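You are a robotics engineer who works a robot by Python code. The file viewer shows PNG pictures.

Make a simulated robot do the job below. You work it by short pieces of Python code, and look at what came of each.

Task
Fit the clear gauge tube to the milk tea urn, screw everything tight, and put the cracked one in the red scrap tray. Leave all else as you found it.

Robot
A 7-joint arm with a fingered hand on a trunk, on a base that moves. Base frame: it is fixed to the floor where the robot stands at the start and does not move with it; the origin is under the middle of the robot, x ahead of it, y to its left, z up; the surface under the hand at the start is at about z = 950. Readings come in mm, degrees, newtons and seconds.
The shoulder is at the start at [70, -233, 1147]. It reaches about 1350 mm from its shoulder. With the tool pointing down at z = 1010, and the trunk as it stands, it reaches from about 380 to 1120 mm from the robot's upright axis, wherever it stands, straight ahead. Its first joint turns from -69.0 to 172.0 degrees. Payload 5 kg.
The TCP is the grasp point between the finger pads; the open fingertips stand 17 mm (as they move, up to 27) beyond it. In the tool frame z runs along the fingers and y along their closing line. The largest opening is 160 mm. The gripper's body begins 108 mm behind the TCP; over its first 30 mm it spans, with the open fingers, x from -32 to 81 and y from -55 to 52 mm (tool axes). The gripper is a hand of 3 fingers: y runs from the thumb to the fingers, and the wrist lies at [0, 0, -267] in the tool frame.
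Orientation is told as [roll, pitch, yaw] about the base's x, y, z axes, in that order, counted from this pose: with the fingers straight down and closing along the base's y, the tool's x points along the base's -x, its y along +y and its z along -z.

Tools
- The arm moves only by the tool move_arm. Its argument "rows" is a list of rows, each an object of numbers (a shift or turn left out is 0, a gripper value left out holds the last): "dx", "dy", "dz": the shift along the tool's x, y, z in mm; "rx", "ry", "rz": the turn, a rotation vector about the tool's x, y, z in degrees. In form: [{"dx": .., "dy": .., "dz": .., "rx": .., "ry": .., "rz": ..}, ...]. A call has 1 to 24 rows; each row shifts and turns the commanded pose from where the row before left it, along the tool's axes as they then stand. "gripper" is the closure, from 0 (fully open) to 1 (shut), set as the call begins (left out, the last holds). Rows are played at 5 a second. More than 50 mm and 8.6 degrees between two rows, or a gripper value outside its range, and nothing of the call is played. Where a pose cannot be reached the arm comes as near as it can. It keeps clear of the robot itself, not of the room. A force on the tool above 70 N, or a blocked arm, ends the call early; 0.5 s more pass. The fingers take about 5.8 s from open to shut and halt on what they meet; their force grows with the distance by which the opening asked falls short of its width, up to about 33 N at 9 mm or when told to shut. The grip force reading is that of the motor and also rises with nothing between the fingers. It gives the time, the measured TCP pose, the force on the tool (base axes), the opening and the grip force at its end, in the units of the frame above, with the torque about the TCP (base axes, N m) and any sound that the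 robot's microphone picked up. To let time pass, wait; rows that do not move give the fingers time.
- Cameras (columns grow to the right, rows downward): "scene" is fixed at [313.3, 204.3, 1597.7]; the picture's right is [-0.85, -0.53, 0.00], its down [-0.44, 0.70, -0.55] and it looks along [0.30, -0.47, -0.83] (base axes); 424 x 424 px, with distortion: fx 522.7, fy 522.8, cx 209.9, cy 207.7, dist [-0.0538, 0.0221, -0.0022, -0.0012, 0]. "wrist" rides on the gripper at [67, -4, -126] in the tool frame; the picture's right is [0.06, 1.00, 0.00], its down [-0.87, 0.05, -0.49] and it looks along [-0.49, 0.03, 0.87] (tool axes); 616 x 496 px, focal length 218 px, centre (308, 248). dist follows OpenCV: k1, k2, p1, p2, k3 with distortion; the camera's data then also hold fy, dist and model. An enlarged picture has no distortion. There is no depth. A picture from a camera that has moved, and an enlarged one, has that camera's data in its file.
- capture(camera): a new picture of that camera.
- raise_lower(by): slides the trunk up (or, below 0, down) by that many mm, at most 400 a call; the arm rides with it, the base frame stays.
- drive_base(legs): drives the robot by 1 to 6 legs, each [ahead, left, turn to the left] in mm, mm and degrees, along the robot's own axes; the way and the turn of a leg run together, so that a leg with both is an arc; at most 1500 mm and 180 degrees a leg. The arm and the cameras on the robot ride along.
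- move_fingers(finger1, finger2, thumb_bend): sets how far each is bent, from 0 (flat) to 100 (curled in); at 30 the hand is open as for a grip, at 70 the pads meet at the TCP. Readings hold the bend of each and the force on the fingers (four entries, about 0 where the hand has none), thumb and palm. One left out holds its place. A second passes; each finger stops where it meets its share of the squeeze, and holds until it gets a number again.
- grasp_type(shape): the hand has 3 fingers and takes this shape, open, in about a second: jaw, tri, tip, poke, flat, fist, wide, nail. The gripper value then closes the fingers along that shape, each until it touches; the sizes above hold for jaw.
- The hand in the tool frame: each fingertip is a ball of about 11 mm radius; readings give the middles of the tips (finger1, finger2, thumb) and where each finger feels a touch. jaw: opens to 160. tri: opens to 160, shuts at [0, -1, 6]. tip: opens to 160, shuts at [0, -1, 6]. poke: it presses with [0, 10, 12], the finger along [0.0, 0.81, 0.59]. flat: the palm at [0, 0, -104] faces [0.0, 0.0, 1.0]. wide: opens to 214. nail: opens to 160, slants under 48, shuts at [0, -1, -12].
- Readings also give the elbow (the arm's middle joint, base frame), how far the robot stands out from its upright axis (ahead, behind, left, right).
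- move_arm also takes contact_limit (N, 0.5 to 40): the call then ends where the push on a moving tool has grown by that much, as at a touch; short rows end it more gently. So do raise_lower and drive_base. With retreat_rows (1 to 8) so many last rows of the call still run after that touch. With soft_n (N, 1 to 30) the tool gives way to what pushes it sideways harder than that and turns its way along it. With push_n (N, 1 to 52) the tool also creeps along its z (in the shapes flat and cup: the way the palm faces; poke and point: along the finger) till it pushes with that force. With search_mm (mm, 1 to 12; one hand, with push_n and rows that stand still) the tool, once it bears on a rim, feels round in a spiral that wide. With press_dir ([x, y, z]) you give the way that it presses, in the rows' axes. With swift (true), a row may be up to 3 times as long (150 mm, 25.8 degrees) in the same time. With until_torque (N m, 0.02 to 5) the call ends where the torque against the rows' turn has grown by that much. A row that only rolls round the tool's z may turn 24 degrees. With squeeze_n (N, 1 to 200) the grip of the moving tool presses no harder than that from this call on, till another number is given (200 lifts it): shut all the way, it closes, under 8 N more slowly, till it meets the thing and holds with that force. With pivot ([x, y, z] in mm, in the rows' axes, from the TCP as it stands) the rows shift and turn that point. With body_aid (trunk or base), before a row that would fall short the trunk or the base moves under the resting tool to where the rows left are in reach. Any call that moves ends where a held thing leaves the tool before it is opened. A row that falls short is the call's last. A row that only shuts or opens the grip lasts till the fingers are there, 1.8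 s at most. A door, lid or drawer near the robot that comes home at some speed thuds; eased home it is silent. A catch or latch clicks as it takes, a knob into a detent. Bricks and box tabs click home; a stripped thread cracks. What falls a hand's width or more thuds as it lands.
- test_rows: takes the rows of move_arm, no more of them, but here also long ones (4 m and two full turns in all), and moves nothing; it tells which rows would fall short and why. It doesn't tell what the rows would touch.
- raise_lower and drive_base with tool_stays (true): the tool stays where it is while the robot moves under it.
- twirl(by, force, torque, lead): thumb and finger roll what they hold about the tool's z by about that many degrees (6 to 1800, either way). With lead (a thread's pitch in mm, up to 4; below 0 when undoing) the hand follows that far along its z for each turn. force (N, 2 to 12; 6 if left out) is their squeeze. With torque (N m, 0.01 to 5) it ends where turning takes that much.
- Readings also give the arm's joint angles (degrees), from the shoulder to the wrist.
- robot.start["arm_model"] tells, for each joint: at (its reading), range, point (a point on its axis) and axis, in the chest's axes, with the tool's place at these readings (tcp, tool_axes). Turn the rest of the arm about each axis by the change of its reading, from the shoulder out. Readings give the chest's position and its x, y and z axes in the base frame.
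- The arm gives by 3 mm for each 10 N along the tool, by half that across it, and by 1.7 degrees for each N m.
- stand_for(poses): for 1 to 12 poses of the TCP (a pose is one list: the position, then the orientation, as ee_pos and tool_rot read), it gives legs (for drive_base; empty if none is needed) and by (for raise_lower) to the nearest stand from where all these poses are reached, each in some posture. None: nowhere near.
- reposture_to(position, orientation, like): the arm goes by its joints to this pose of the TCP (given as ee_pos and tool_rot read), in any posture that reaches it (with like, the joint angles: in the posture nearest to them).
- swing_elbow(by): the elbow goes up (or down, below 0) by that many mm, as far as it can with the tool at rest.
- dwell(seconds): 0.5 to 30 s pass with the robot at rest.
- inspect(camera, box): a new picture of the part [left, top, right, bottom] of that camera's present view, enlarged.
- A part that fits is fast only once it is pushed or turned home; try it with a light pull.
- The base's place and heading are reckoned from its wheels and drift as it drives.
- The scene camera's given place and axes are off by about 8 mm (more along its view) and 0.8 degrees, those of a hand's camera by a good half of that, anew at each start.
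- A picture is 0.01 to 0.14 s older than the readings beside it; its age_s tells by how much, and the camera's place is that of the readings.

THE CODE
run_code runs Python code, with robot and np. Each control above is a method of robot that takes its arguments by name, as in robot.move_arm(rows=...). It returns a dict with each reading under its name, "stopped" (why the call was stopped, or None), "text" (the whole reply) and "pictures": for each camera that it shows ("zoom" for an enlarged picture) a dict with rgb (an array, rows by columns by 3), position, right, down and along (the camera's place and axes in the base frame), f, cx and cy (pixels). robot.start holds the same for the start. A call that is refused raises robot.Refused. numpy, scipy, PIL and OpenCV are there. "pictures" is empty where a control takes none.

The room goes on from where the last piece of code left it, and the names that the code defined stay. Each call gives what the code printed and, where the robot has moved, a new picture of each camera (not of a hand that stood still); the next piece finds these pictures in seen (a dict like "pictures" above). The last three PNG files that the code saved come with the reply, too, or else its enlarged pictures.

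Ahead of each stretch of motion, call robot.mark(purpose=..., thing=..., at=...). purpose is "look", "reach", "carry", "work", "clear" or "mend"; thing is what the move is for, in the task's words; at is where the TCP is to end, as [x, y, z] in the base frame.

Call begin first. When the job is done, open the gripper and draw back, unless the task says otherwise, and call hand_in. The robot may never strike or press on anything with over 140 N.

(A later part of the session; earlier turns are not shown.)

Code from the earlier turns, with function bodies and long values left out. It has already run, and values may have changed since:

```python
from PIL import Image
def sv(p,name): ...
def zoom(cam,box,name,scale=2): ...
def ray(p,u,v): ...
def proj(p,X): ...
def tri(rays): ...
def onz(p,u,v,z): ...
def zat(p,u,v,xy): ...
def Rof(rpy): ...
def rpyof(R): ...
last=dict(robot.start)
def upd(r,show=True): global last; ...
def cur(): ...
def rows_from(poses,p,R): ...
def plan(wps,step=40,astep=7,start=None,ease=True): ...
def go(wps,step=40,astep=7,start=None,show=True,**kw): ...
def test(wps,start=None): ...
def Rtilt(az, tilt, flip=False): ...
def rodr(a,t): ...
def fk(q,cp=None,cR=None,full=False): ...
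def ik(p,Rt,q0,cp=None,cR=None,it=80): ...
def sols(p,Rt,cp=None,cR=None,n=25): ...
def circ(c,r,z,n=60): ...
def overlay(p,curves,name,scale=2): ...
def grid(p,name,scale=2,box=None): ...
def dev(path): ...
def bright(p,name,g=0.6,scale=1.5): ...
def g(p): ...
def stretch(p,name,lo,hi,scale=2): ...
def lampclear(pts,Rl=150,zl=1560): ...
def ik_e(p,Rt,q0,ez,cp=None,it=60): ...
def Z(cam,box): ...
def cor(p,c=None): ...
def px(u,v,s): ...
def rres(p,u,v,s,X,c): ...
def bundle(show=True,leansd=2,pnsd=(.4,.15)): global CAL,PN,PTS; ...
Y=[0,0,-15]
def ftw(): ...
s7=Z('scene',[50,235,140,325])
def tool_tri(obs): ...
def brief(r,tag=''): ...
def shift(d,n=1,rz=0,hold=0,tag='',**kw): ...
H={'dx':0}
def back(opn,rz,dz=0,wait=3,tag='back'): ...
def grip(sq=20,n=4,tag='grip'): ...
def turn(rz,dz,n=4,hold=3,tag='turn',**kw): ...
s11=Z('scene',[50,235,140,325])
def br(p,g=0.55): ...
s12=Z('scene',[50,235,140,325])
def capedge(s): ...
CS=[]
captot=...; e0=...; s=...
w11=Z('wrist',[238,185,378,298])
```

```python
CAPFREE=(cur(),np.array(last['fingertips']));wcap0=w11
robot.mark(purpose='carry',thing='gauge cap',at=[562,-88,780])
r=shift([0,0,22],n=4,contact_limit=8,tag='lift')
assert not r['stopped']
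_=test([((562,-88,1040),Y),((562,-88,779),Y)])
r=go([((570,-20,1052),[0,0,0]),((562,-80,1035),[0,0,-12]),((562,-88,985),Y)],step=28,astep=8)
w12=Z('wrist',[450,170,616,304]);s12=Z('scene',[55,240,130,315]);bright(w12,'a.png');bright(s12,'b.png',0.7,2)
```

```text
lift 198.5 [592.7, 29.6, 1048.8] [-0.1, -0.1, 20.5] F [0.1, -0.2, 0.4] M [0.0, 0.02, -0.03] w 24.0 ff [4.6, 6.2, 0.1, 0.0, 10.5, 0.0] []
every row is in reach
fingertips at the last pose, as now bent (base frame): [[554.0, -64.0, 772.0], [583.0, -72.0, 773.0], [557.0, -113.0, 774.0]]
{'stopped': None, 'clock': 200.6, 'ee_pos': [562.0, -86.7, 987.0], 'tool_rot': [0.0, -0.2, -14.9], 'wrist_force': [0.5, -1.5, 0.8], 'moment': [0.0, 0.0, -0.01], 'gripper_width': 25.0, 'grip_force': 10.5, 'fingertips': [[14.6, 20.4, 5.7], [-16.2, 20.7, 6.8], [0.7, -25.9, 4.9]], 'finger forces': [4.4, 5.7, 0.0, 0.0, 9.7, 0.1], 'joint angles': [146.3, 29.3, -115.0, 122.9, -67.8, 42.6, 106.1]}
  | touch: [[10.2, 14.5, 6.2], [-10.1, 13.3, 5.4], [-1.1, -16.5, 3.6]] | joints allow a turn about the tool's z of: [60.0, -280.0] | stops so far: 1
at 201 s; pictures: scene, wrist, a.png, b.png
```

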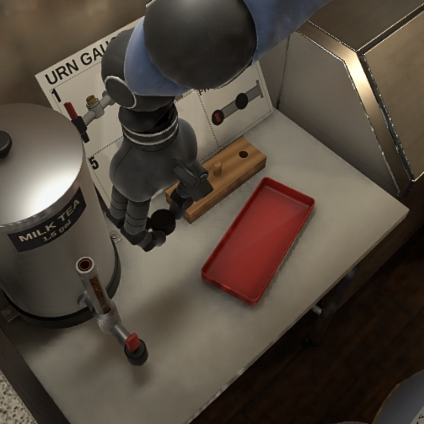

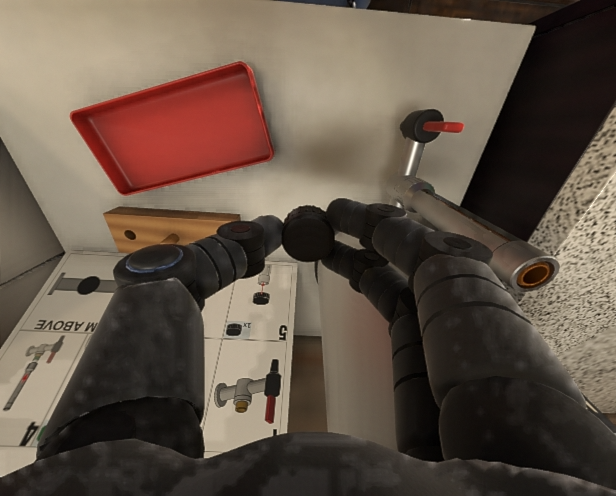

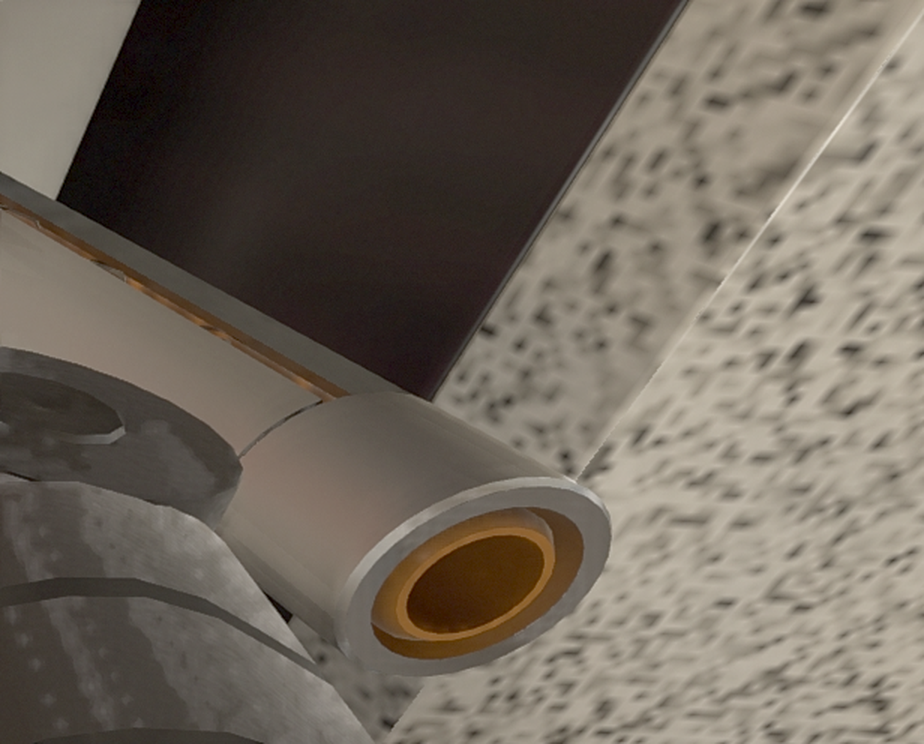

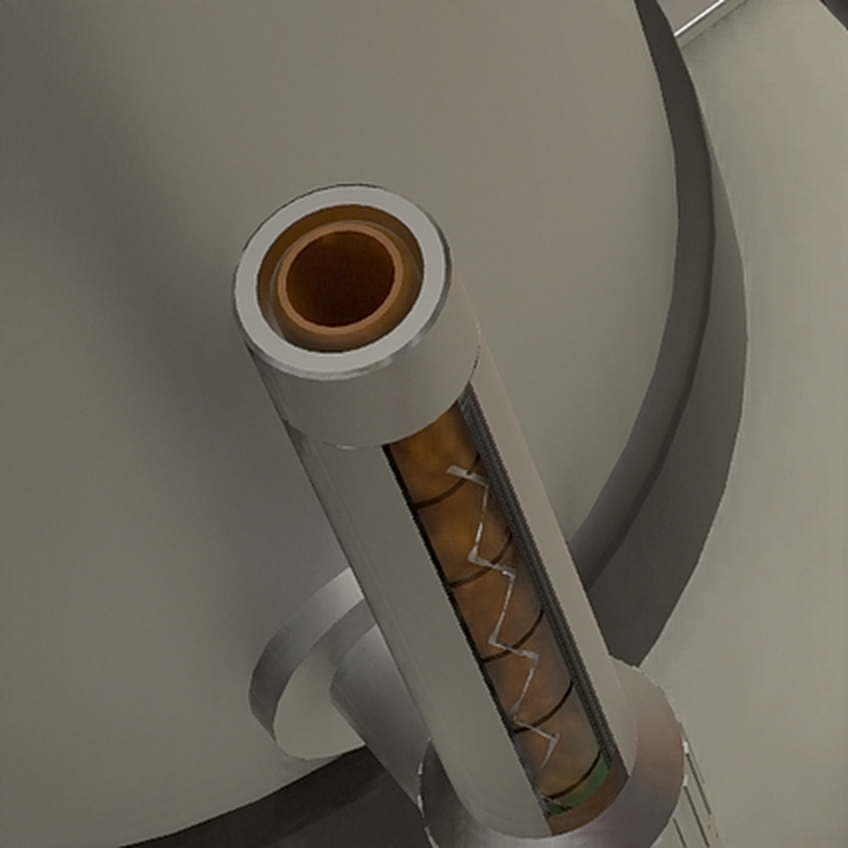

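```python
print('shield top',tri([ray(cor(w12),*px(476,582,1.5)),ray(cor(s12),*px(340,279,2))]))
r=go([((562,-88,795),Y)],step=32)
assert not r['stopped']
r=shift([0,0,-20],n=8,contact_limit=2.5,tag='down');print(r.get('touch'))
w13=Z('wrist',[238,185,378,298]);s13=Z('scene',[120,220,230,330]);bright(w13,'a.png');bright(s13,'b.png',0.7,2)
```

```text
shield top (array([ 592. ,   30.6, 1015.1]), [0.34977102331774984, 0.34977102331753873])
{'stopped': None, 'clock': 202.6, 'ee_pos': [563.0, -88.0, 793.6], 'tool_rot': [-0.1, -0.2, -14.9], 'wrist_force': [-0.4, -0.1, 0.7], 'moment': [-0.04, 0.02, -0.01], 'gripper_width': 24.9, 'grip_force': 10.7, 'fingertips': [[14.9, 20.2, 4.4], [-16.2, 20.7, 6.8], [0.7, -25.9, 4.9]], 'finger forces': [5.3, 6.1, 0.0, 0.0, 10.5, 0.1], 'joint angles': [132.2, 28.0, -120.8, 130.5, -60.0, 22.1, 113.2]}
  | touch: [[10.6, 14.3, 5.9], [-9.5, 13.8, 5.6], [-0.3, -16.9, 3.9]] | joints allow a turn about the tool's z of: [60.0, -280.0] | stops so far: 1
down 204.6 [563.5, -87.9, 778.8] [-0.1, -0.2, -14.9] F [-0.2, -1.4, 0.6] M [0.02, 0.0, 0.0] w 24.8 ff [5.5, 7.2, 0.0, 0.1, 12.3, 0.1] ["stopped in row 8: the force on the tool changed by as much as was asked; the commanded pose now lies on the row's line, as far along as the tool got"]
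[[10.5, 13.3, 4.9], [-11.7, 13.2, 6.1], [-0.2, -17.4, 5.3]]
at 205 s; pictures: scene, wrist, a.png, b.png
```

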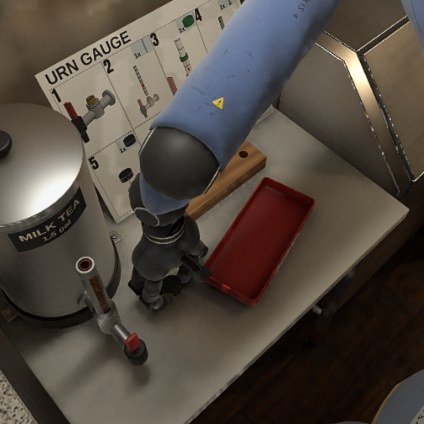

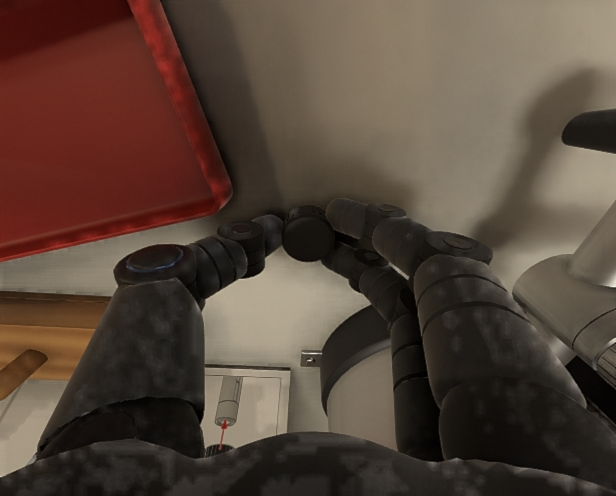

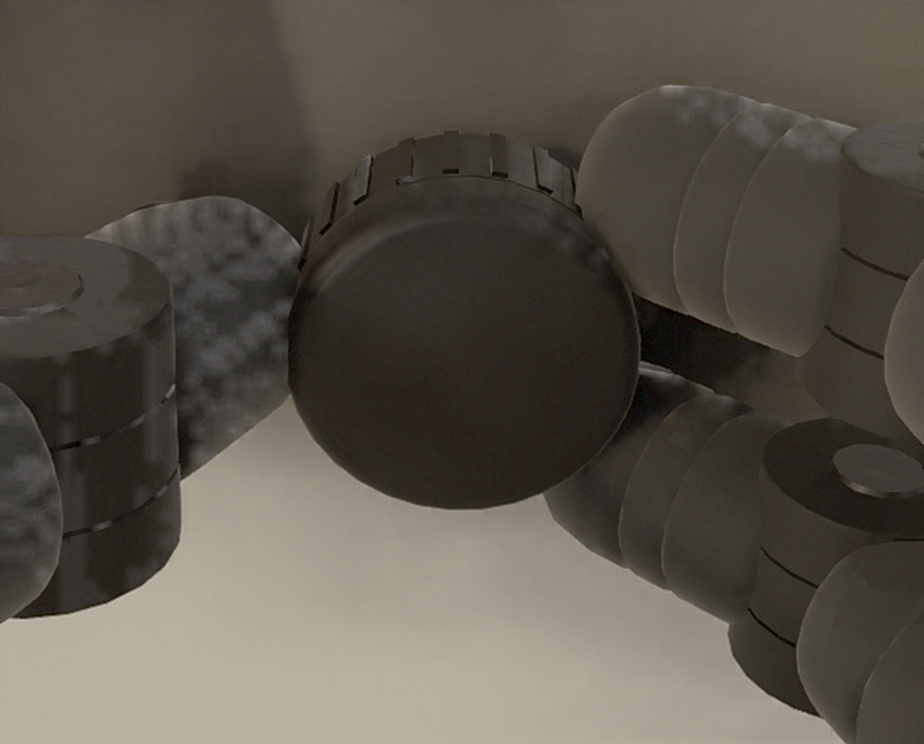

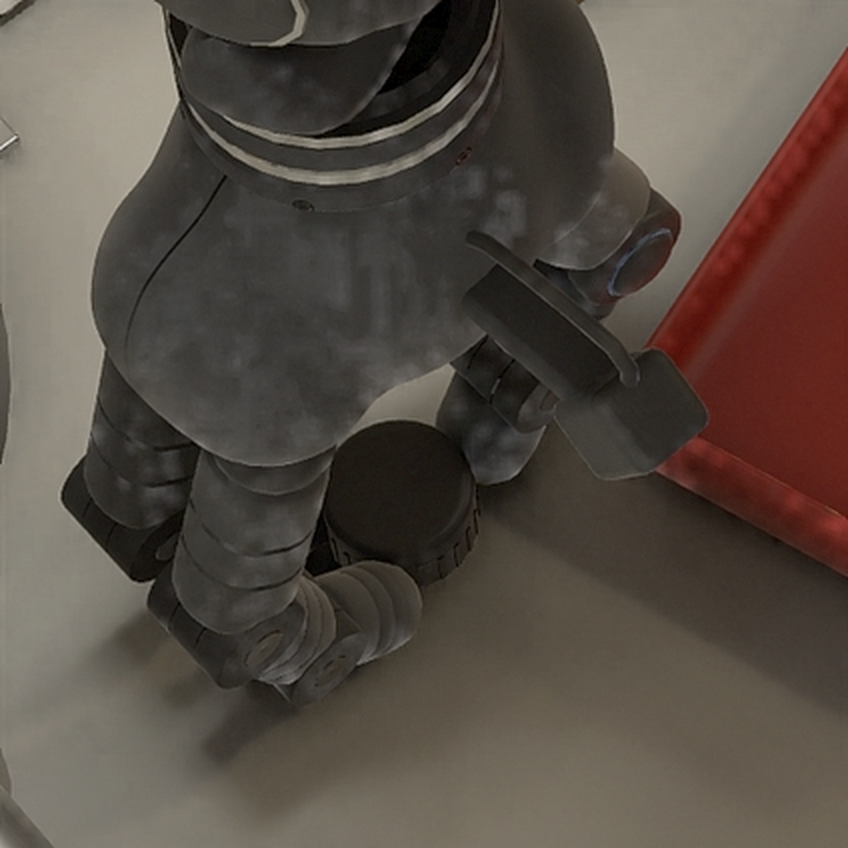

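```python
robot.mark(purpose='clear',thing='gauge cap',at=[563,-88,900])
r=shift([0,0,0.6],hold=3,gripper=0.75,tag='open')
robot.mark(purpose='reach',thing='gauge shield',at=[593,31,1011])
G=np.array([592.8,30.3])
def tcp_for(axis_xy,z,yaw,off):  # off: where the held axis lies along tool y
    R=Rof([0,0,yaw]);return np.r_[axis_xy,z]-R[:,1]*off
T=tcp_for(G,1011,-42,-2.5)
r=go([((563,-88,830),Y),((560,-85,1030),Y),((570,-30,1056),[0,0,-25]),((*T[:2],1050),[0,0,-42])],step=30)
w14=Z('wrist',[238,165,378,278]);s14=Z('scene',[140,250,211,321]);bright(s14,'b.png',0.7,2)
overlay(br(cor(w14)),[circ(G,12,1015)],'a.png',1.5)
```

```text
open 206.5 [562.3, -87.8, 779.7] [-0.1, -0.2, -14.9] F [-0.6, 0.5, -0.3] M [0.02, -0.02, -0.02] w 39.4 ff [0.1, 0.1, 0.0, 0.0, 0.0, 0.0] ['mean force: [-0.18, 0.02, 0.02]']
{'stopped': None, 'clock': 209.8, 'ee_pos': [596.1, 30.5, 1050.8], 'tool_rot': [0.1, 0.3, -42.1], 'wrist_force': [-0.5, 0.9, 0.6], 'moment': [-0.03, -0.01, -0.04], 'gripper_width': 39.3, 'grip_force': 0.1, 'fingertips': [[14.7, 31.3, 7.3], [-15.1, 30.1, 6.5], [0.5, -31.0, 5.2]], 'finger forces': [0.1, 0.0, 0.0, 0.0, 0.1, 0.0], 'joint angles': [144.8, 17.7, -109.6, 108.8, -71.2, 48.5, 132.4]}
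  | joints allow a turn about the tool's z of: [40.0, -320.0] | stops so far: 1
at 210 s; pictures: scene, wrist, b.png, a.png
```

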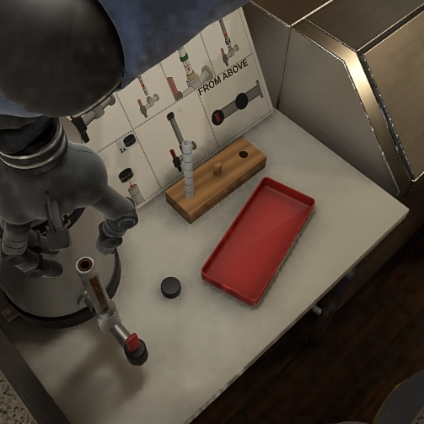

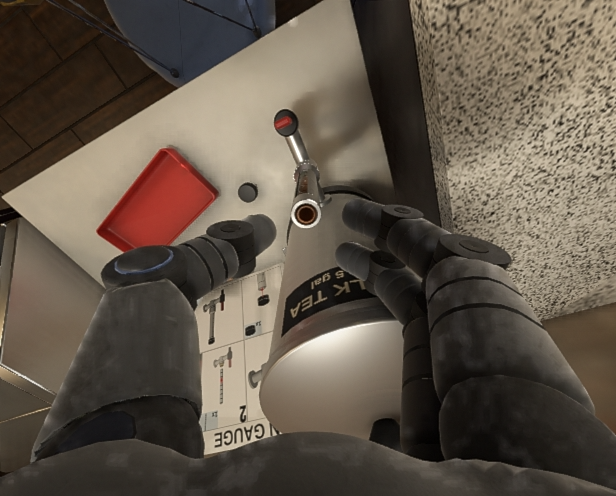

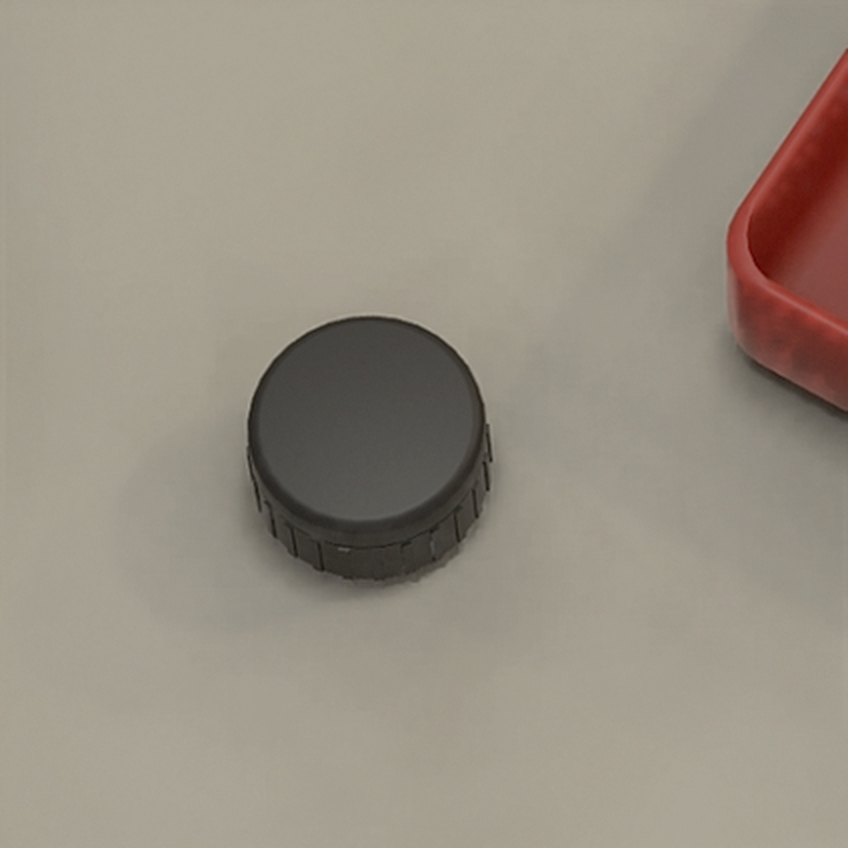

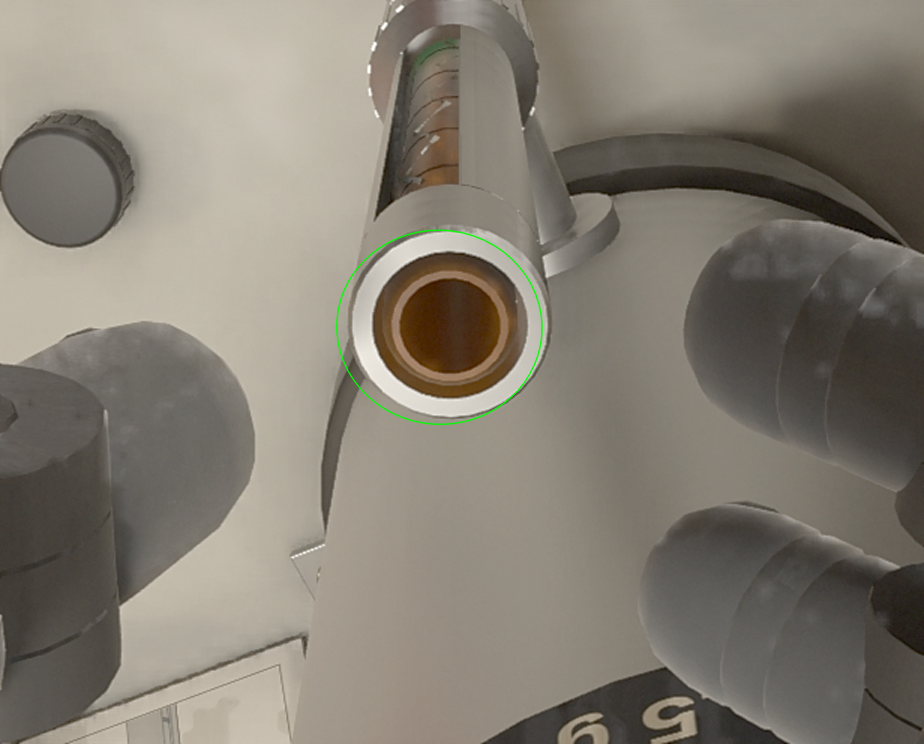

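```python
G=np.array([593.0,30.6]);T=tcp_for(G,1011,-42,-2.5)
r=go([(T,[0,0,-42])],step=12,contact_limit=6,gripper=0.78,show=False);brief(r)
robot.mark(purpose='work',thing='gauge shield',at=[593,31,1016])
r=grip(30,n=9);print(r['fingertips'],r.get('touch'))
def axis_in_tool(r=None):
    f=np.array((r or last)['fingertips'])[:,:2];A=2*(f[1:]-f[0]);b=(f[1:]**2).sum(1)-(f[0]**2).sum();c=np.linalg.solve(A,b);return c,np.linalg.norm(f[0]-c)
print(axis_in_tool())
PV=[0,-2.5,0]
r=turn(-16,-0.1,n=4,hold=0,pivot=PV,contact_limit=15)
s=Z('scene',[50,235,140,325]);bright(s,'b.png',0.6,2);w=Z('wrist',[238,165,378,278]);bright(w,'a.png')
```

```text
211.8 [595.1, 31.8, 1011.0] [-0.1, -0.2, -42.2] F [0.2, 0.1, -0.4] M [-0.01, 0.0, 0.02] w 35.7 ff [0.0, 0.0, 0.0, 0.1, 0.0, 0.0] []
grip 215.5 [594.8, 31.9, 1010.6] [0.0, -0.2, -42.2] F [0.0, 0.8, 0.5] M [0.0, -0.04, 0.05] w 13.8 ff [13.4, 13.3, 0.1, 0.0, 25.2, 0.0] ['mean force: [0.11, 0.07, -0.11]']
[[14.9, 9.8, 6.3], [-15.6, 10.3, 6.2], [0.3, -22.7, 4.5]] [[9.7, 5.4, 5.6], [-10.3, 6.2, 6.3], [-0.1, -13.6, 4.1]]
(array([-0.6, -2.8]), np.float64(19.93447703427769))
turn 216.7 [595.2, 31.8, 1010.5] [-0.2, 0.4, -26.5] F [3.8, -3.1, -0.1] M [0.03, -0.05, -0.31] w 13.1 ff [16.4, 26.1, 0.1, 0.0, 25.6, 0.1] []
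at 217 s; pictures: scene, wrist, b.png, a.png
```

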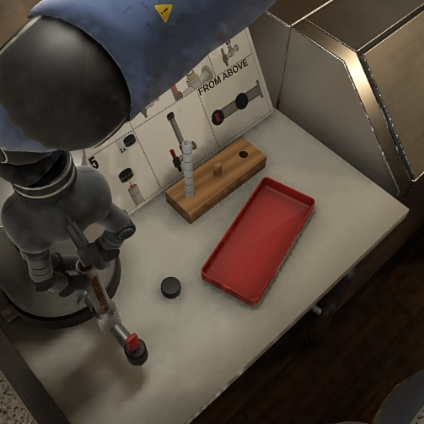

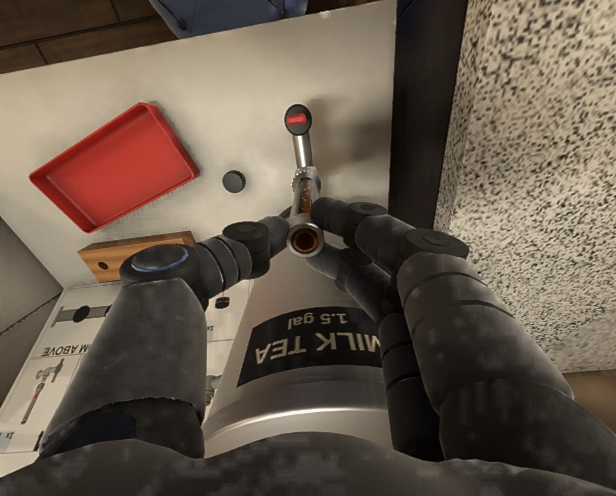

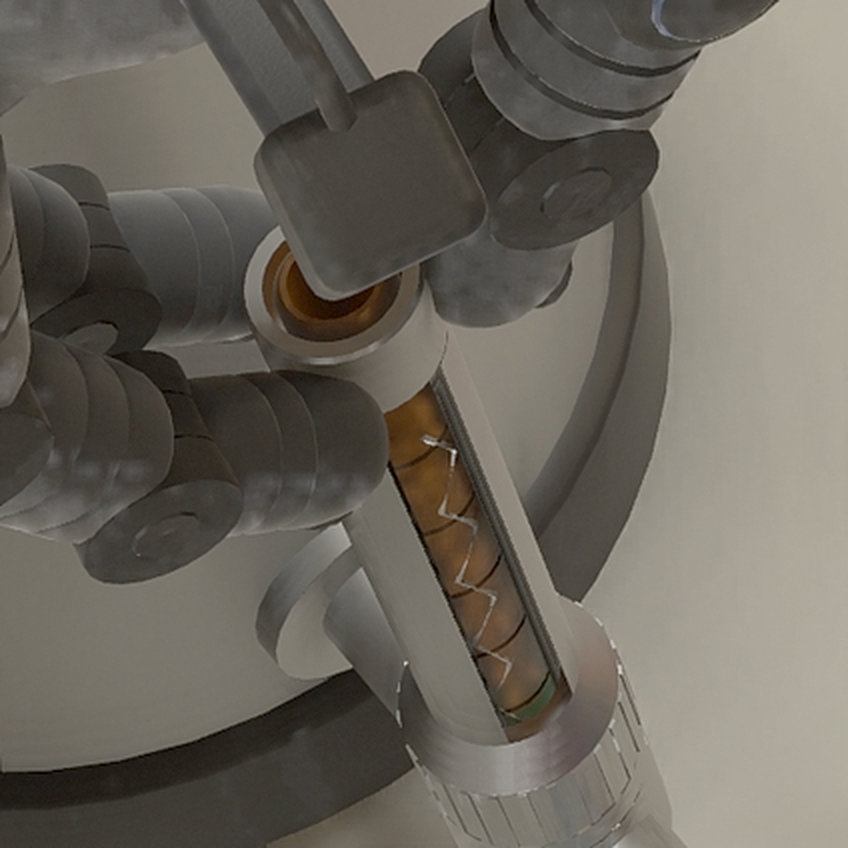

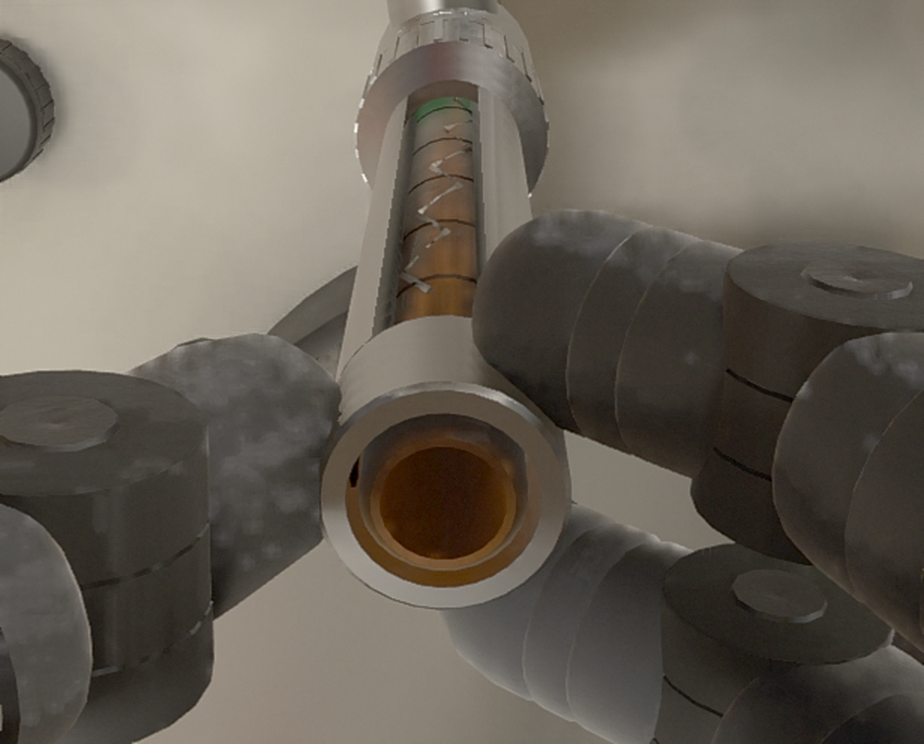

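```python
r=turn(-16,0,n=4,hold=0,pivot=PV,contact_limit=15,squeeze_n=200,gripper=1);print(r['fingertips'],r.get('touch'))
s=Z('scene',[50,235,140,325]);bright(s,'b.png',0.6,2)
```

```text
turn 218.0 [595.1, 32.5, 1009.5] [0.0, 0.2, -9.9] F [-0.6, -2.8, 0.8] M [0.05, 0.01, -0.13] w 13.8 ff [20.7, 24.7, 0.0, 0.0, 31.1, 0.1] []
[[15.0, 10.6, 6.0], [-15.2, 9.5, 5.4], [0.3, -22.7, 4.5]] [[9.5, 7.0, 5.9], [-9.1, 6.3, 5.9], [1.0, -13.6, 4.3]]
at 218 s; pictures: scene, wrist, b.png
```

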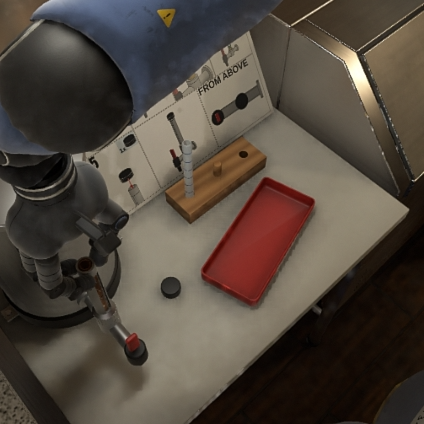

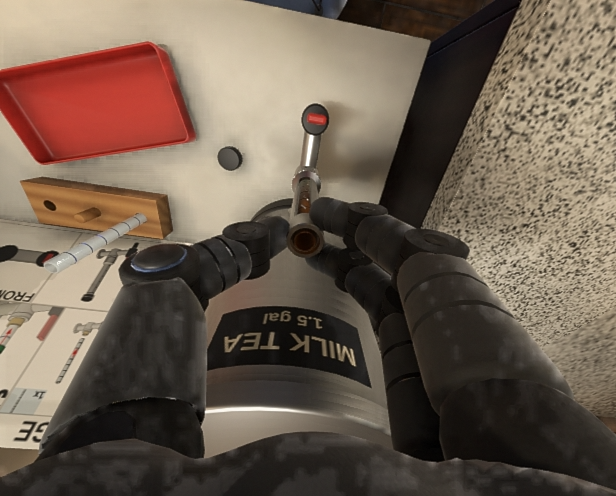

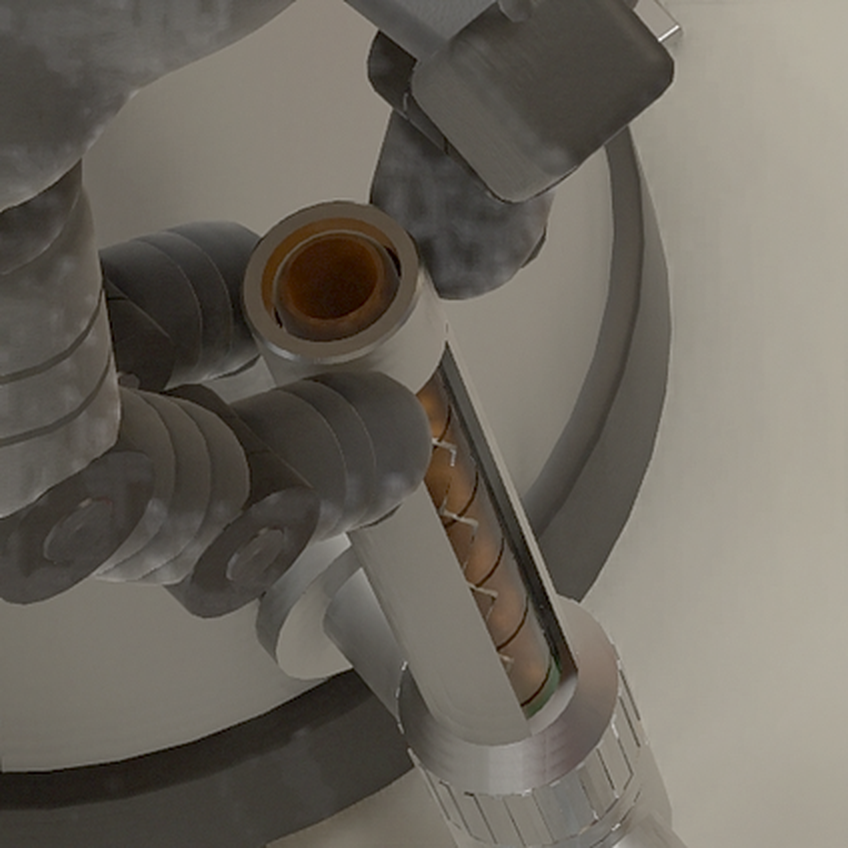

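```python
r=turn(-33,-0.2,n=3,hold=0,pivot=PV,squeeze_n=18,gripper=1);shtot=60
def back(opn,rz,dz=0,wait=3,tag='back',**kw):
    rows=[H]*wait+[dict(rz=rz/4,dz=dz/4)]*4
    return brief(robot.move_arm(rows=rows,gripper=opn,**kw),tag)
SS=[Z('scene',[50,235,140,325])]
for i in range(5):
    r=back(0.8,68,dz=0 if i==0 else 2.75,pivot=PV)
    if r['stopped']: break
    r=grip(15)
    r=turn(-68,-3,pivot=PV);shtot+=68
    SS.append(Z('scene',[50,235,140,325]))
    if r['stopped'] or r['mean force'][2]>-1.5: break
print(shtot)
Image.fromarray(np.vstack([np.hstack([br(s)['rgb'] for s in (SS+SS)[k:k+3]]) for k in (0,3)])).save('a.png')
```

```text
turn 219.1 [593.2, 32.5, 1010.1] [0.1, 0.2, 23.0] F [1.8, -0.1, 1.0] M [0.01, 0.01, -0.02] w 13.7 ff [14.7, 16.5, 0.0, 0.1, 16.9, 0.1] []
back 223.1 [596.2, 31.7, 1009.4] [-0.1, 0.1, -45.2] F [-0.7, 0.0, 0.0] M [0.02, 0.01, 0.01] w 33.7 ff [0.0, 0.0, 0.0, 0.0, 0.1, 0.1] []
grip 225.5 [594.8, 32.6, 1009.7] [-0.1, 0.1, -44.8] F [0.9, 0.3, 0.8] M [0.05, 0.01, -0.03] w 13.7 ff [5.6, 4.1, 0.1, 0.0, 8.7, 0.1] ['mean force: [0.39, 0.31, 0.28]']
turn 227.0 [593.0, 32.3, 1011.5] [0.1, 0.3, 23.0] F [0.2, 0.7, -8.1] M [0.01, 0.03, -0.03] w 11.9 ff [7.4, 6.5, 0.0, 0.1, 11.6, 0.0] ['mean force: [0.64, -0.43, -7.24]']
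back 230.1 [595.0, 31.6, 1011.2] [-0.1, -0.3, -45.2] F [0.3, 0.3, -0.6] M [0.0, 0.0, 0.01] w 31.9 ff [0.1, 0.1, 0.0, 0.1, 0.0, 0.1] []
grip 232.3 [595.1, 32.1, 1010.8] [-0.1, -0.3, -44.9] F [1.0, 1.5, -0.4] M [0.05, -0.01, 0.01] w 12.2 ff [5.8, 3.8, 0.1, 0.0, 9.0, 0.1] ['mean force: [0.26, 0.13, 0.18]']
turn 233.8 [591.8, 32.0, 1011.4] [0.0, 0.1, 23.2] F [4.0, -0.1, -3.3] M [0.03, -0.01, -0.07] w 11.4 ff [6.3, 7.2, 0.0, 0.0, 13.9, 0.0] ['mean force: [3.45, -0.51, -3.66]']
back 237.3 [595.1, 31.5, 1011.2] [-0.1, 0.0, -44.8] F [0.3, 1.4, 0.1] M [-0.01, 0.02, -0.02] w 31.5 ff [0.0, 0.1, 0.0, 0.0, 0.0, 0.0] []
grip 239.4 [595.4, 32.1, 1010.6] [0.0, 0.1, -45.1] F [-0.3, 0.6, 0.0] M [0.01, -0.03, -0.03] w 12.1 ff [4.6, 4.5, 0.0, 0.1, 9.0, 0.0] ['mean force: [-0.24, 0.32, 0.13]']
turn 240.9 [591.6, 31.6, 1011.7] [-0.1, 0.2, 23.0] F [-1.1, -0.3, -5.8] M [0.08, 0.05, -0.03] w 11.7 ff [7.1, 6.6, 0.0, 0.0, 12.0, 0.0] ['mean force: [-0.59, -0.8, -6.34]']
back 244.0 [594.3, 32.8, 1010.7] [-0.1, 0.1, -44.9] F [0.2, -0.4, 0.1] M [-0.01, 0.0, 0.02] w 32.2 ff [0.1, 0.0, 0.0, 0.1, 0.0, 0.0] []
grip 246.7 [593.6, 32.0, 1010.2] [0.0, 0.2, -44.6] F [0.8, -0.1, -0.2] M [0.04, -0.06, 0.01] w 13.5 ff [3.7, 6.8, 0.1, 0.1, 9.3, 0.0] ['mean force: [0.1, 0.3, 0.14]']
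turn 248.5 [592.0, 32.4, 1012.1] [0.1, 0.1, 23.3] F [-1.0, -2.0, -5.3] M [0.03, 0.05, 0.0] w 12.8 ff [4.5, 7.6, 0.1, 0.1, 12.2, 0.0] ['mean force: [-1.02, -2.81, -6.27]']
back 252.3 [595.0, 32.6, 1012.6] [-0.1, -0.1, -45.3] F [0.6, -0.1, -0.8] M [0.02, 0.01, -0.03] w 31.9 ff [0.0, 0.1, 0.0, 0.1, 0.0, 0.0] []
grip 254.4 [594.9, 31.8, 1011.9] [-0.1, -0.1, -45.0] F [1.1, 0.2, 0.0] M [0.06, -0.04, -0.02] w 13.5 ff [5.8, 4.4, 0.0, 0.0, 8.4, 0.1] ['mean force: [0.47, 0.25, -0.03]']
turn 255.9 [592.0, 33.0, 1013.3] [-0.1, 0.2, 23.0] F [1.2, -1.0, -1.0] M [0.01, 0.0, 0.0] w 12.2 ff [7.5, 8.4, 0.0, 0.1, 13.8, 0.0] ['mean force: [1.97, -1.28, -2.07]']
400
at 256 s; pictures: scene, wrist, a.png
```

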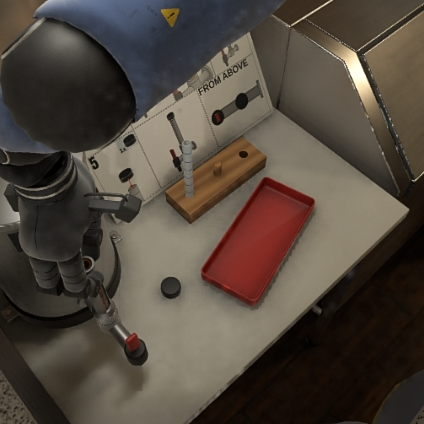

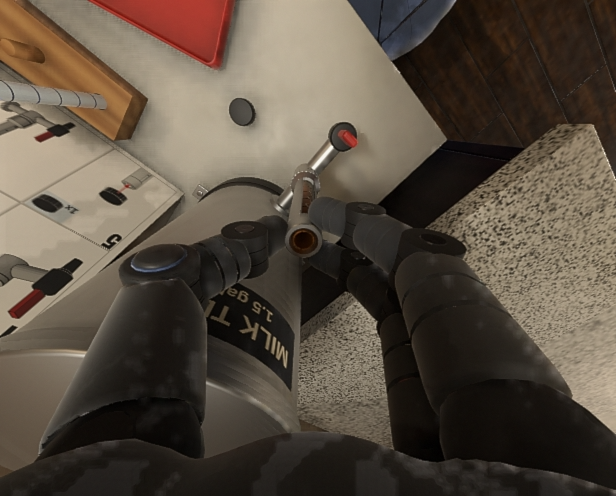

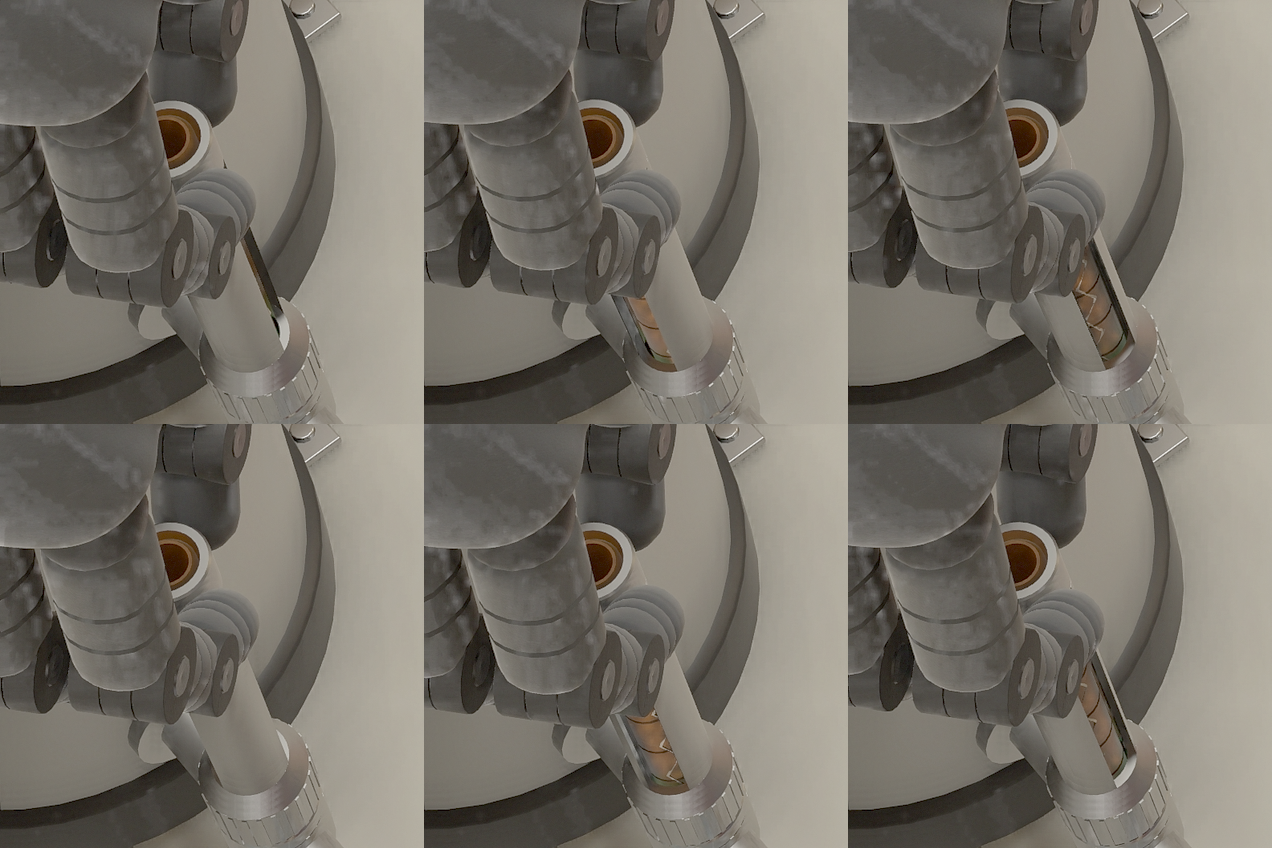

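```python
def shedge(s):
    g=s['rgb'].astype(float).mean(2);out=[]
    for u in (170,173,176):
        col=g[80:112,u];d=np.diff(col);k=int(np.clip(np.argmax(d),1,len(d)-2));w=d[k-1:k+2].clip(0);out.append(80+k+0.5+(w[2]-w[0])/w.sum())
    return float(np.mean(out))
print([round(shedge(s),2) for s in SS])
e0=shedge(SS[-1])
for i in range(12):
    r=back(0.8,68,dz=3.25 if i else 2.75,pivot=PV)
    if r['stopped']: break
    r=grip(15)
    r=turn(-68,-3.5,pivot=PV);shtot+=68
    SS.append(Z('scene',[50,235,140,325]));e=shedge(SS[-1]);print('   edge',round(e,2),shtot)
    if r['stopped'] or e0-e>1.6 or e0-e<-0.3: break
    e0=e
w=Z('wrist',[238,165,378,278]);bright(w,'a.png');bright(SS[-1],'b.png',0.6,2)
```

```text
[100.38, 99.31, 99.16, 98.24, 98.33, 97.98]
back 258.8 [593.4, 33.0, 1011.8] [-0.2, 0.1, -45.2] F [0.3, -1.2, 0.9] M [-0.01, -0.05, 0.03] w 32.5 ff [0.1, 0.0, 0.0, 0.0, 0.0, 0.0] []
grip 261.0 [593.9, 32.7, 1011.5] [-0.1, 0.2, -44.9] F [-1.2, 0.2, 1.1] M [0.02, -0.02, 0.03] w 13.5 ff [7.2, 5.4, 0.0, 0.0, 12.6, 0.0] ['mean force: [-0.36, 0.01, -0.06]']
turn 262.5 [592.7, 32.3, 1013.5] [0.0, 0.3, 22.9] F [2.5, -1.3, -7.1] M [0.03, 0.02, -0.04] w 12.1 ff [5.9, 7.1, 0.1, 0.1, 11.4, 0.0] ['mean force: [1.89, -0.66, -7.35]']
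   edge 97.22 468
back 266.1 [594.4, 31.2, 1012.3] [-0.1, 0.2, -45.1] F [0.3, 0.6, 0.5] M [0.0, 0.01, -0.02] w 32.4 ff [0.0, 0.0, 0.0, 0.1, 0.0, 0.1] []
grip 268.8 [594.5, 31.1, 1011.8] [-0.1, 0.3, -44.8] F [0.8, 1.2, -0.2] M [0.01, -0.03, 0.0] w 12.1 ff [6.4, 5.1, 0.0, 0.0, 10.5, 0.0] ['mean force: [0.17, 0.25, 0.1]']
turn 270.4 [592.9, 33.4, 1012.8] [0.1, 0.4, 22.8] F [1.9, -0.5, -6.2] M [0.06, -0.02, -0.02] w 11.9 ff [6.4, 6.1, 0.1, 0.0, 12.1, 0.0] ['mean force: [1.24, -0.01, -6.03]']
   edge 96.76 536
back 273.5 [594.7, 32.1, 1013.6] [-0.3, 0.2, -45.1] F [-0.6, -0.5, 1.3] M [0.0, 0.0, -0.01] w 32.3 ff [0.0, 0.0, 0.0, 0.0, 0.0, 0.0] []
grip 276.2 [594.9, 32.5, 1013.1] [-0.2, 0.2, -44.9] F [-2.5, 1.4, 0.1] M [0.05, -0.03, -0.02] w 12.2 ff [4.6, 6.0, 0.0, 0.0, 11.0, 0.0] ['mean force: [-0.49, 0.31, 0.02]']
turn 277.7 [591.3, 32.3, 1013.7] [0.0, 0.3, 23.0] F [-0.1, -0.6, -5.7] M [-0.01, 0.02, -0.01] w 9.8 ff [5.7, 8.2, 0.0, 0.0, 13.7, 0.0] ['mean force: [0.69, -1.28, -6.33]']
   edge 96.32 604
back 281.3 [594.4, 32.8, 1013.7] [-0.2, -0.2, -45.3] F [-0.9, 0.6, -0.3] M [-0.04, -0.03, 0.02] w 31.8 ff [0.0, 0.1, 0.1, 0.0, 0.1, 0.0] []
grip 283.4 [594.7, 32.5, 1013.5] [-0.1, 0.1, -45.1] F [-0.7, 0.0, 1.3] M [-0.01, 0.01, 0.0] w 11.9 ff [4.5, 5.4, 0.0, 0.0, 9.6, 0.0] ['mean force: [0.05, 0.11, 0.25]']
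turn 284.9 [592.6, 31.7, 1014.3] [0.0, 0.4, 22.7] F [0.1, -2.7, -5.9] M [0.06, 0.04, -0.04] w 11.9 ff [5.4, 8.1, 0.0, 0.0, 12.7, 0.0] ['mean force: [0.99, -1.71, -4.82]']
   edge 95.99 672
back 288.4 [595.7, 31.4, 1014.7] [0.1, 0.1, -45.2] F [-0.6, -0.6, -0.3] M [-0.03, 0.0, 0.0] w 30.3 ff [0.0, 0.0, 0.0, 0.0, 0.0, 0.1] []
grip 290.6 [595.7, 31.7, 1014.3] [0.3, 0.2, -45.0] F [0.3, 1.4, -0.9] M [-0.01, -0.04, -0.03] w 13.7 ff [5.7, 4.0, 0.0, 0.0, 8.8, 0.0] ['mean force: [0.3, -0.12, 0.07]']
turn 292.1 [592.3, 32.3, 1013.8] [0.0, 0.2, 23.1] F [1.3, -2.3, -5.0] M [0.01, -0.01, -0.01] w 13.6 ff [6.9, 6.8, 0.1, 0.0, 13.2, 0.0] ['mean force: [1.38, -0.8, -5.48]']
   edge 95.55 740
back 295.6 [594.5, 32.4, 1013.7] [0.1, 0.1, -45.3] F [-0.6, 0.5, 0.6] M [0.01, 0.05, -0.03] w 32.7 ff [0.0, 0.0, 0.0, 0.1, 0.1, 0.0] []
grip 297.9 [594.4, 32.2, 1014.3] [0.0, 0.1, -45.0] F [-0.1, 0.2, -0.1] M [0.03, -0.01, 0.01] w 13.2 ff [6.6, 5.5, 0.1, 0.0, 12.5, 0.0] ['mean force: [0.0, -0.07, 0.01]']
turn 299.3 [592.0, 30.9, 1015.9] [0.0, 0.2, 22.8] F [2.2, -1.4, -6.3] M [0.01, -0.01, -0.05] w 12.6 ff [6.0, 7.2, 0.0, 0.1, 11.9, 0.1] ['mean force: [1.93, -0.9, -6.61]']
   edge 95.03 808
back 302.8 [595.6, 31.7, 1013.3] [-0.2, -0.2, -45.0] F [0.8, 0.2, 0.1] M [-0.01, 0.01, 0.0] w 32.4 ff [0.1, 0.0, 0.0, 0.0, 0.0, 0.0] []
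grip 305.4 [595.3, 31.6, 1013.7] [-0.2, -0.1, -45.0] F [0.7, 1.3, -0.5] M [0.01, 0.01, 0.0] w 14.7 ff [4.9, 4.5, 0.0, 0.1, 9.4, 0.1] ['mean force: [-0.05, 0.36, -0.08]']
turn 306.9 [593.0, 31.3, 1016.0] [0.0, 0.2, 23.0] F [2.1, -2.1, -7.5] M [0.05, -0.01, -0.02] w 13.9 ff [5.4, 6.1, 0.1, 0.1, 12.5, 0.0] ['mean force: [1.15, -1.62, -7.82]']
   edge 94.66 876
back 310.4 [594.0, 32.5, 1014.4] [-0.1, 0.2, -45.1] F [-0.8, -0.5, 0.1] M [0.01, 0.03, 0.03] w 32.6 ff [0.0, 0.0, 0.1, 0.0, 0.0, 0.0] []
grip 312.8 [593.6, 32.7, 1014.4] [0.0, 0.1, -44.8] F [-1.1, 0.9, 0.0] M [0.01, -0.02, -0.03] w 12.7 ff [5.8, 6.8, 0.0, 0.0, 12.9, 0.0] ['mean force: [-0.24, 0.11, 0.29]']
turn 314.2 [591.8, 32.8, 1017.7] [0.2, 0.4, 23.5] F [-1.5, -4.3, -5.7] M [0.03, 0.03, -0.04] w 12.3 ff [5.8, 5.9, 0.0, 0.1, 12.9, 0.0] ['mean force: [-2.43, -2.76, -5.91]']
   edge 94.33 944
back 317.7 [594.3, 32.2, 1016.1] [0.0, 0.1, -44.9] F [0.0, -0.2, 0.0] M [0.0, 0.01, 0.03] w 32.8 ff [0.0, 0.1, 0.1, 0.0, 0.1, 0.0] []
grip 320.1 [593.9, 32.4, 1016.0] [0.1, 0.1, -44.6] F [-0.4, 0.7, -0.4] M [0.01, -0.03, 0.01] w 13.5 ff [3.6, 5.4, 0.0, 0.0, 8.7, 0.0] ['mean force: [0.01, 0.14, 0.06]']
turn 321.5 [591.3, 34.3, 1016.1] [0.0, 0.2, 22.9] F [0.1, -2.2, -6.7] M [0.06, 0.02, -0.03] w 12.6 ff [5.2, 8.4, 0.0, 0.0, 12.6, 0.0] ['mean force: [-0.38, -0.99, -6.85]']
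   edge 94.34 1012
back 325.1 [594.8, 31.8, 1016.2] [0.0, 0.2, -45.1] F [-0.1, 0.1, 0.2] M [-0.03, 0.01, -0.01] w 31.1 ff [0.1, 0.1, 0.1, 0.0, 0.0, 0.0] []
grip 327.2 [594.6, 31.7, 1015.8] [-0.1, 0.2, -44.8] F [-0.1, 2.1, 0.0] M [0.03, -0.01, 0.02] w 12.1 ff [5.7, 4.0, 0.1, 0.0, 8.8, 0.1] ['mean force: [-0.12, 0.27, 0.17]']
turn 328.7 [591.8, 32.5, 1017.1] [0.1, 0.4, 23.2] F [-0.3, -2.8, -7.9] M [0.03, 0.03, -0.06] w 11.7 ff [7.2, 7.5, 0.1, 0.0, 13.4, 0.1] ['mean force: [0.02, -2.25, -7.37]']
   edge 93.91 1080
back 333.1 [595.4, 32.3, 1016.4] [0.0, -0.1, -44.8] F [-0.2, -0.4, -0.6] M [0.01, -0.01, 0.0] w 32.6 ff [0.0, 0.1, 0.0, 0.0, 0.0, 0.0] []
grip 335.7 [596.5, 33.2, 1015.3] [0.1, -0.1, -44.8] F [2.2, 1.1, 0.1] M [0.04, -0.02, 0.04] w 14.4 ff [6.1, 3.6, 0.0, 0.0, 7.6, 0.0] ['mean force: [0.53, 0.55, 0.19]']
turn 337.3 [591.8, 32.4, 1019.6] [0.0, 0.1, 23.0] F [0.5, 0.1, 0.9] M [0.03, 0.01, -0.03] w 13.7 ff [8.3, 4.1, 0.0, 0.0, 8.1, 0.0] ['mean force: [-0.12, 0.35, 0.3]']
   edge 93.37 1148
back 340.2 [595.2, 31.9, 1016.7] [0.0, 0.0, -45.2] F [0.0, 0.5, -0.8] M [0.02, -0.02, 0.04] w 32.4 ff [0.0, 0.0, 0.0, 0.1, 0.1, 0.0] []
grip 343.0 [595.0, 31.6, 1017.2] [0.0, 0.1, -44.9] F [0.5, 0.1, 1.2] M [0.0, 0.0, 0.01] w 13.9 ff [4.9, 3.8, 0.1, 0.0, 8.5, 0.0] ['mean force: [-0.03, -0.02, 0.08]']
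turn 344.4 [592.2, 33.1, 1019.9] [-0.2, 0.3, 23.2] F [-0.5, 0.3, -0.8] M [0.01, 0.03, 0.0] w 12.2 ff [7.1, 5.4, 0.0, 0.0, 12.0, 0.0] ['mean force: [-0.01, 0.15, -1.17]']
   edge 101.81 1216
at 344 s; pictures: scene, wrist, a.png, b.png
```

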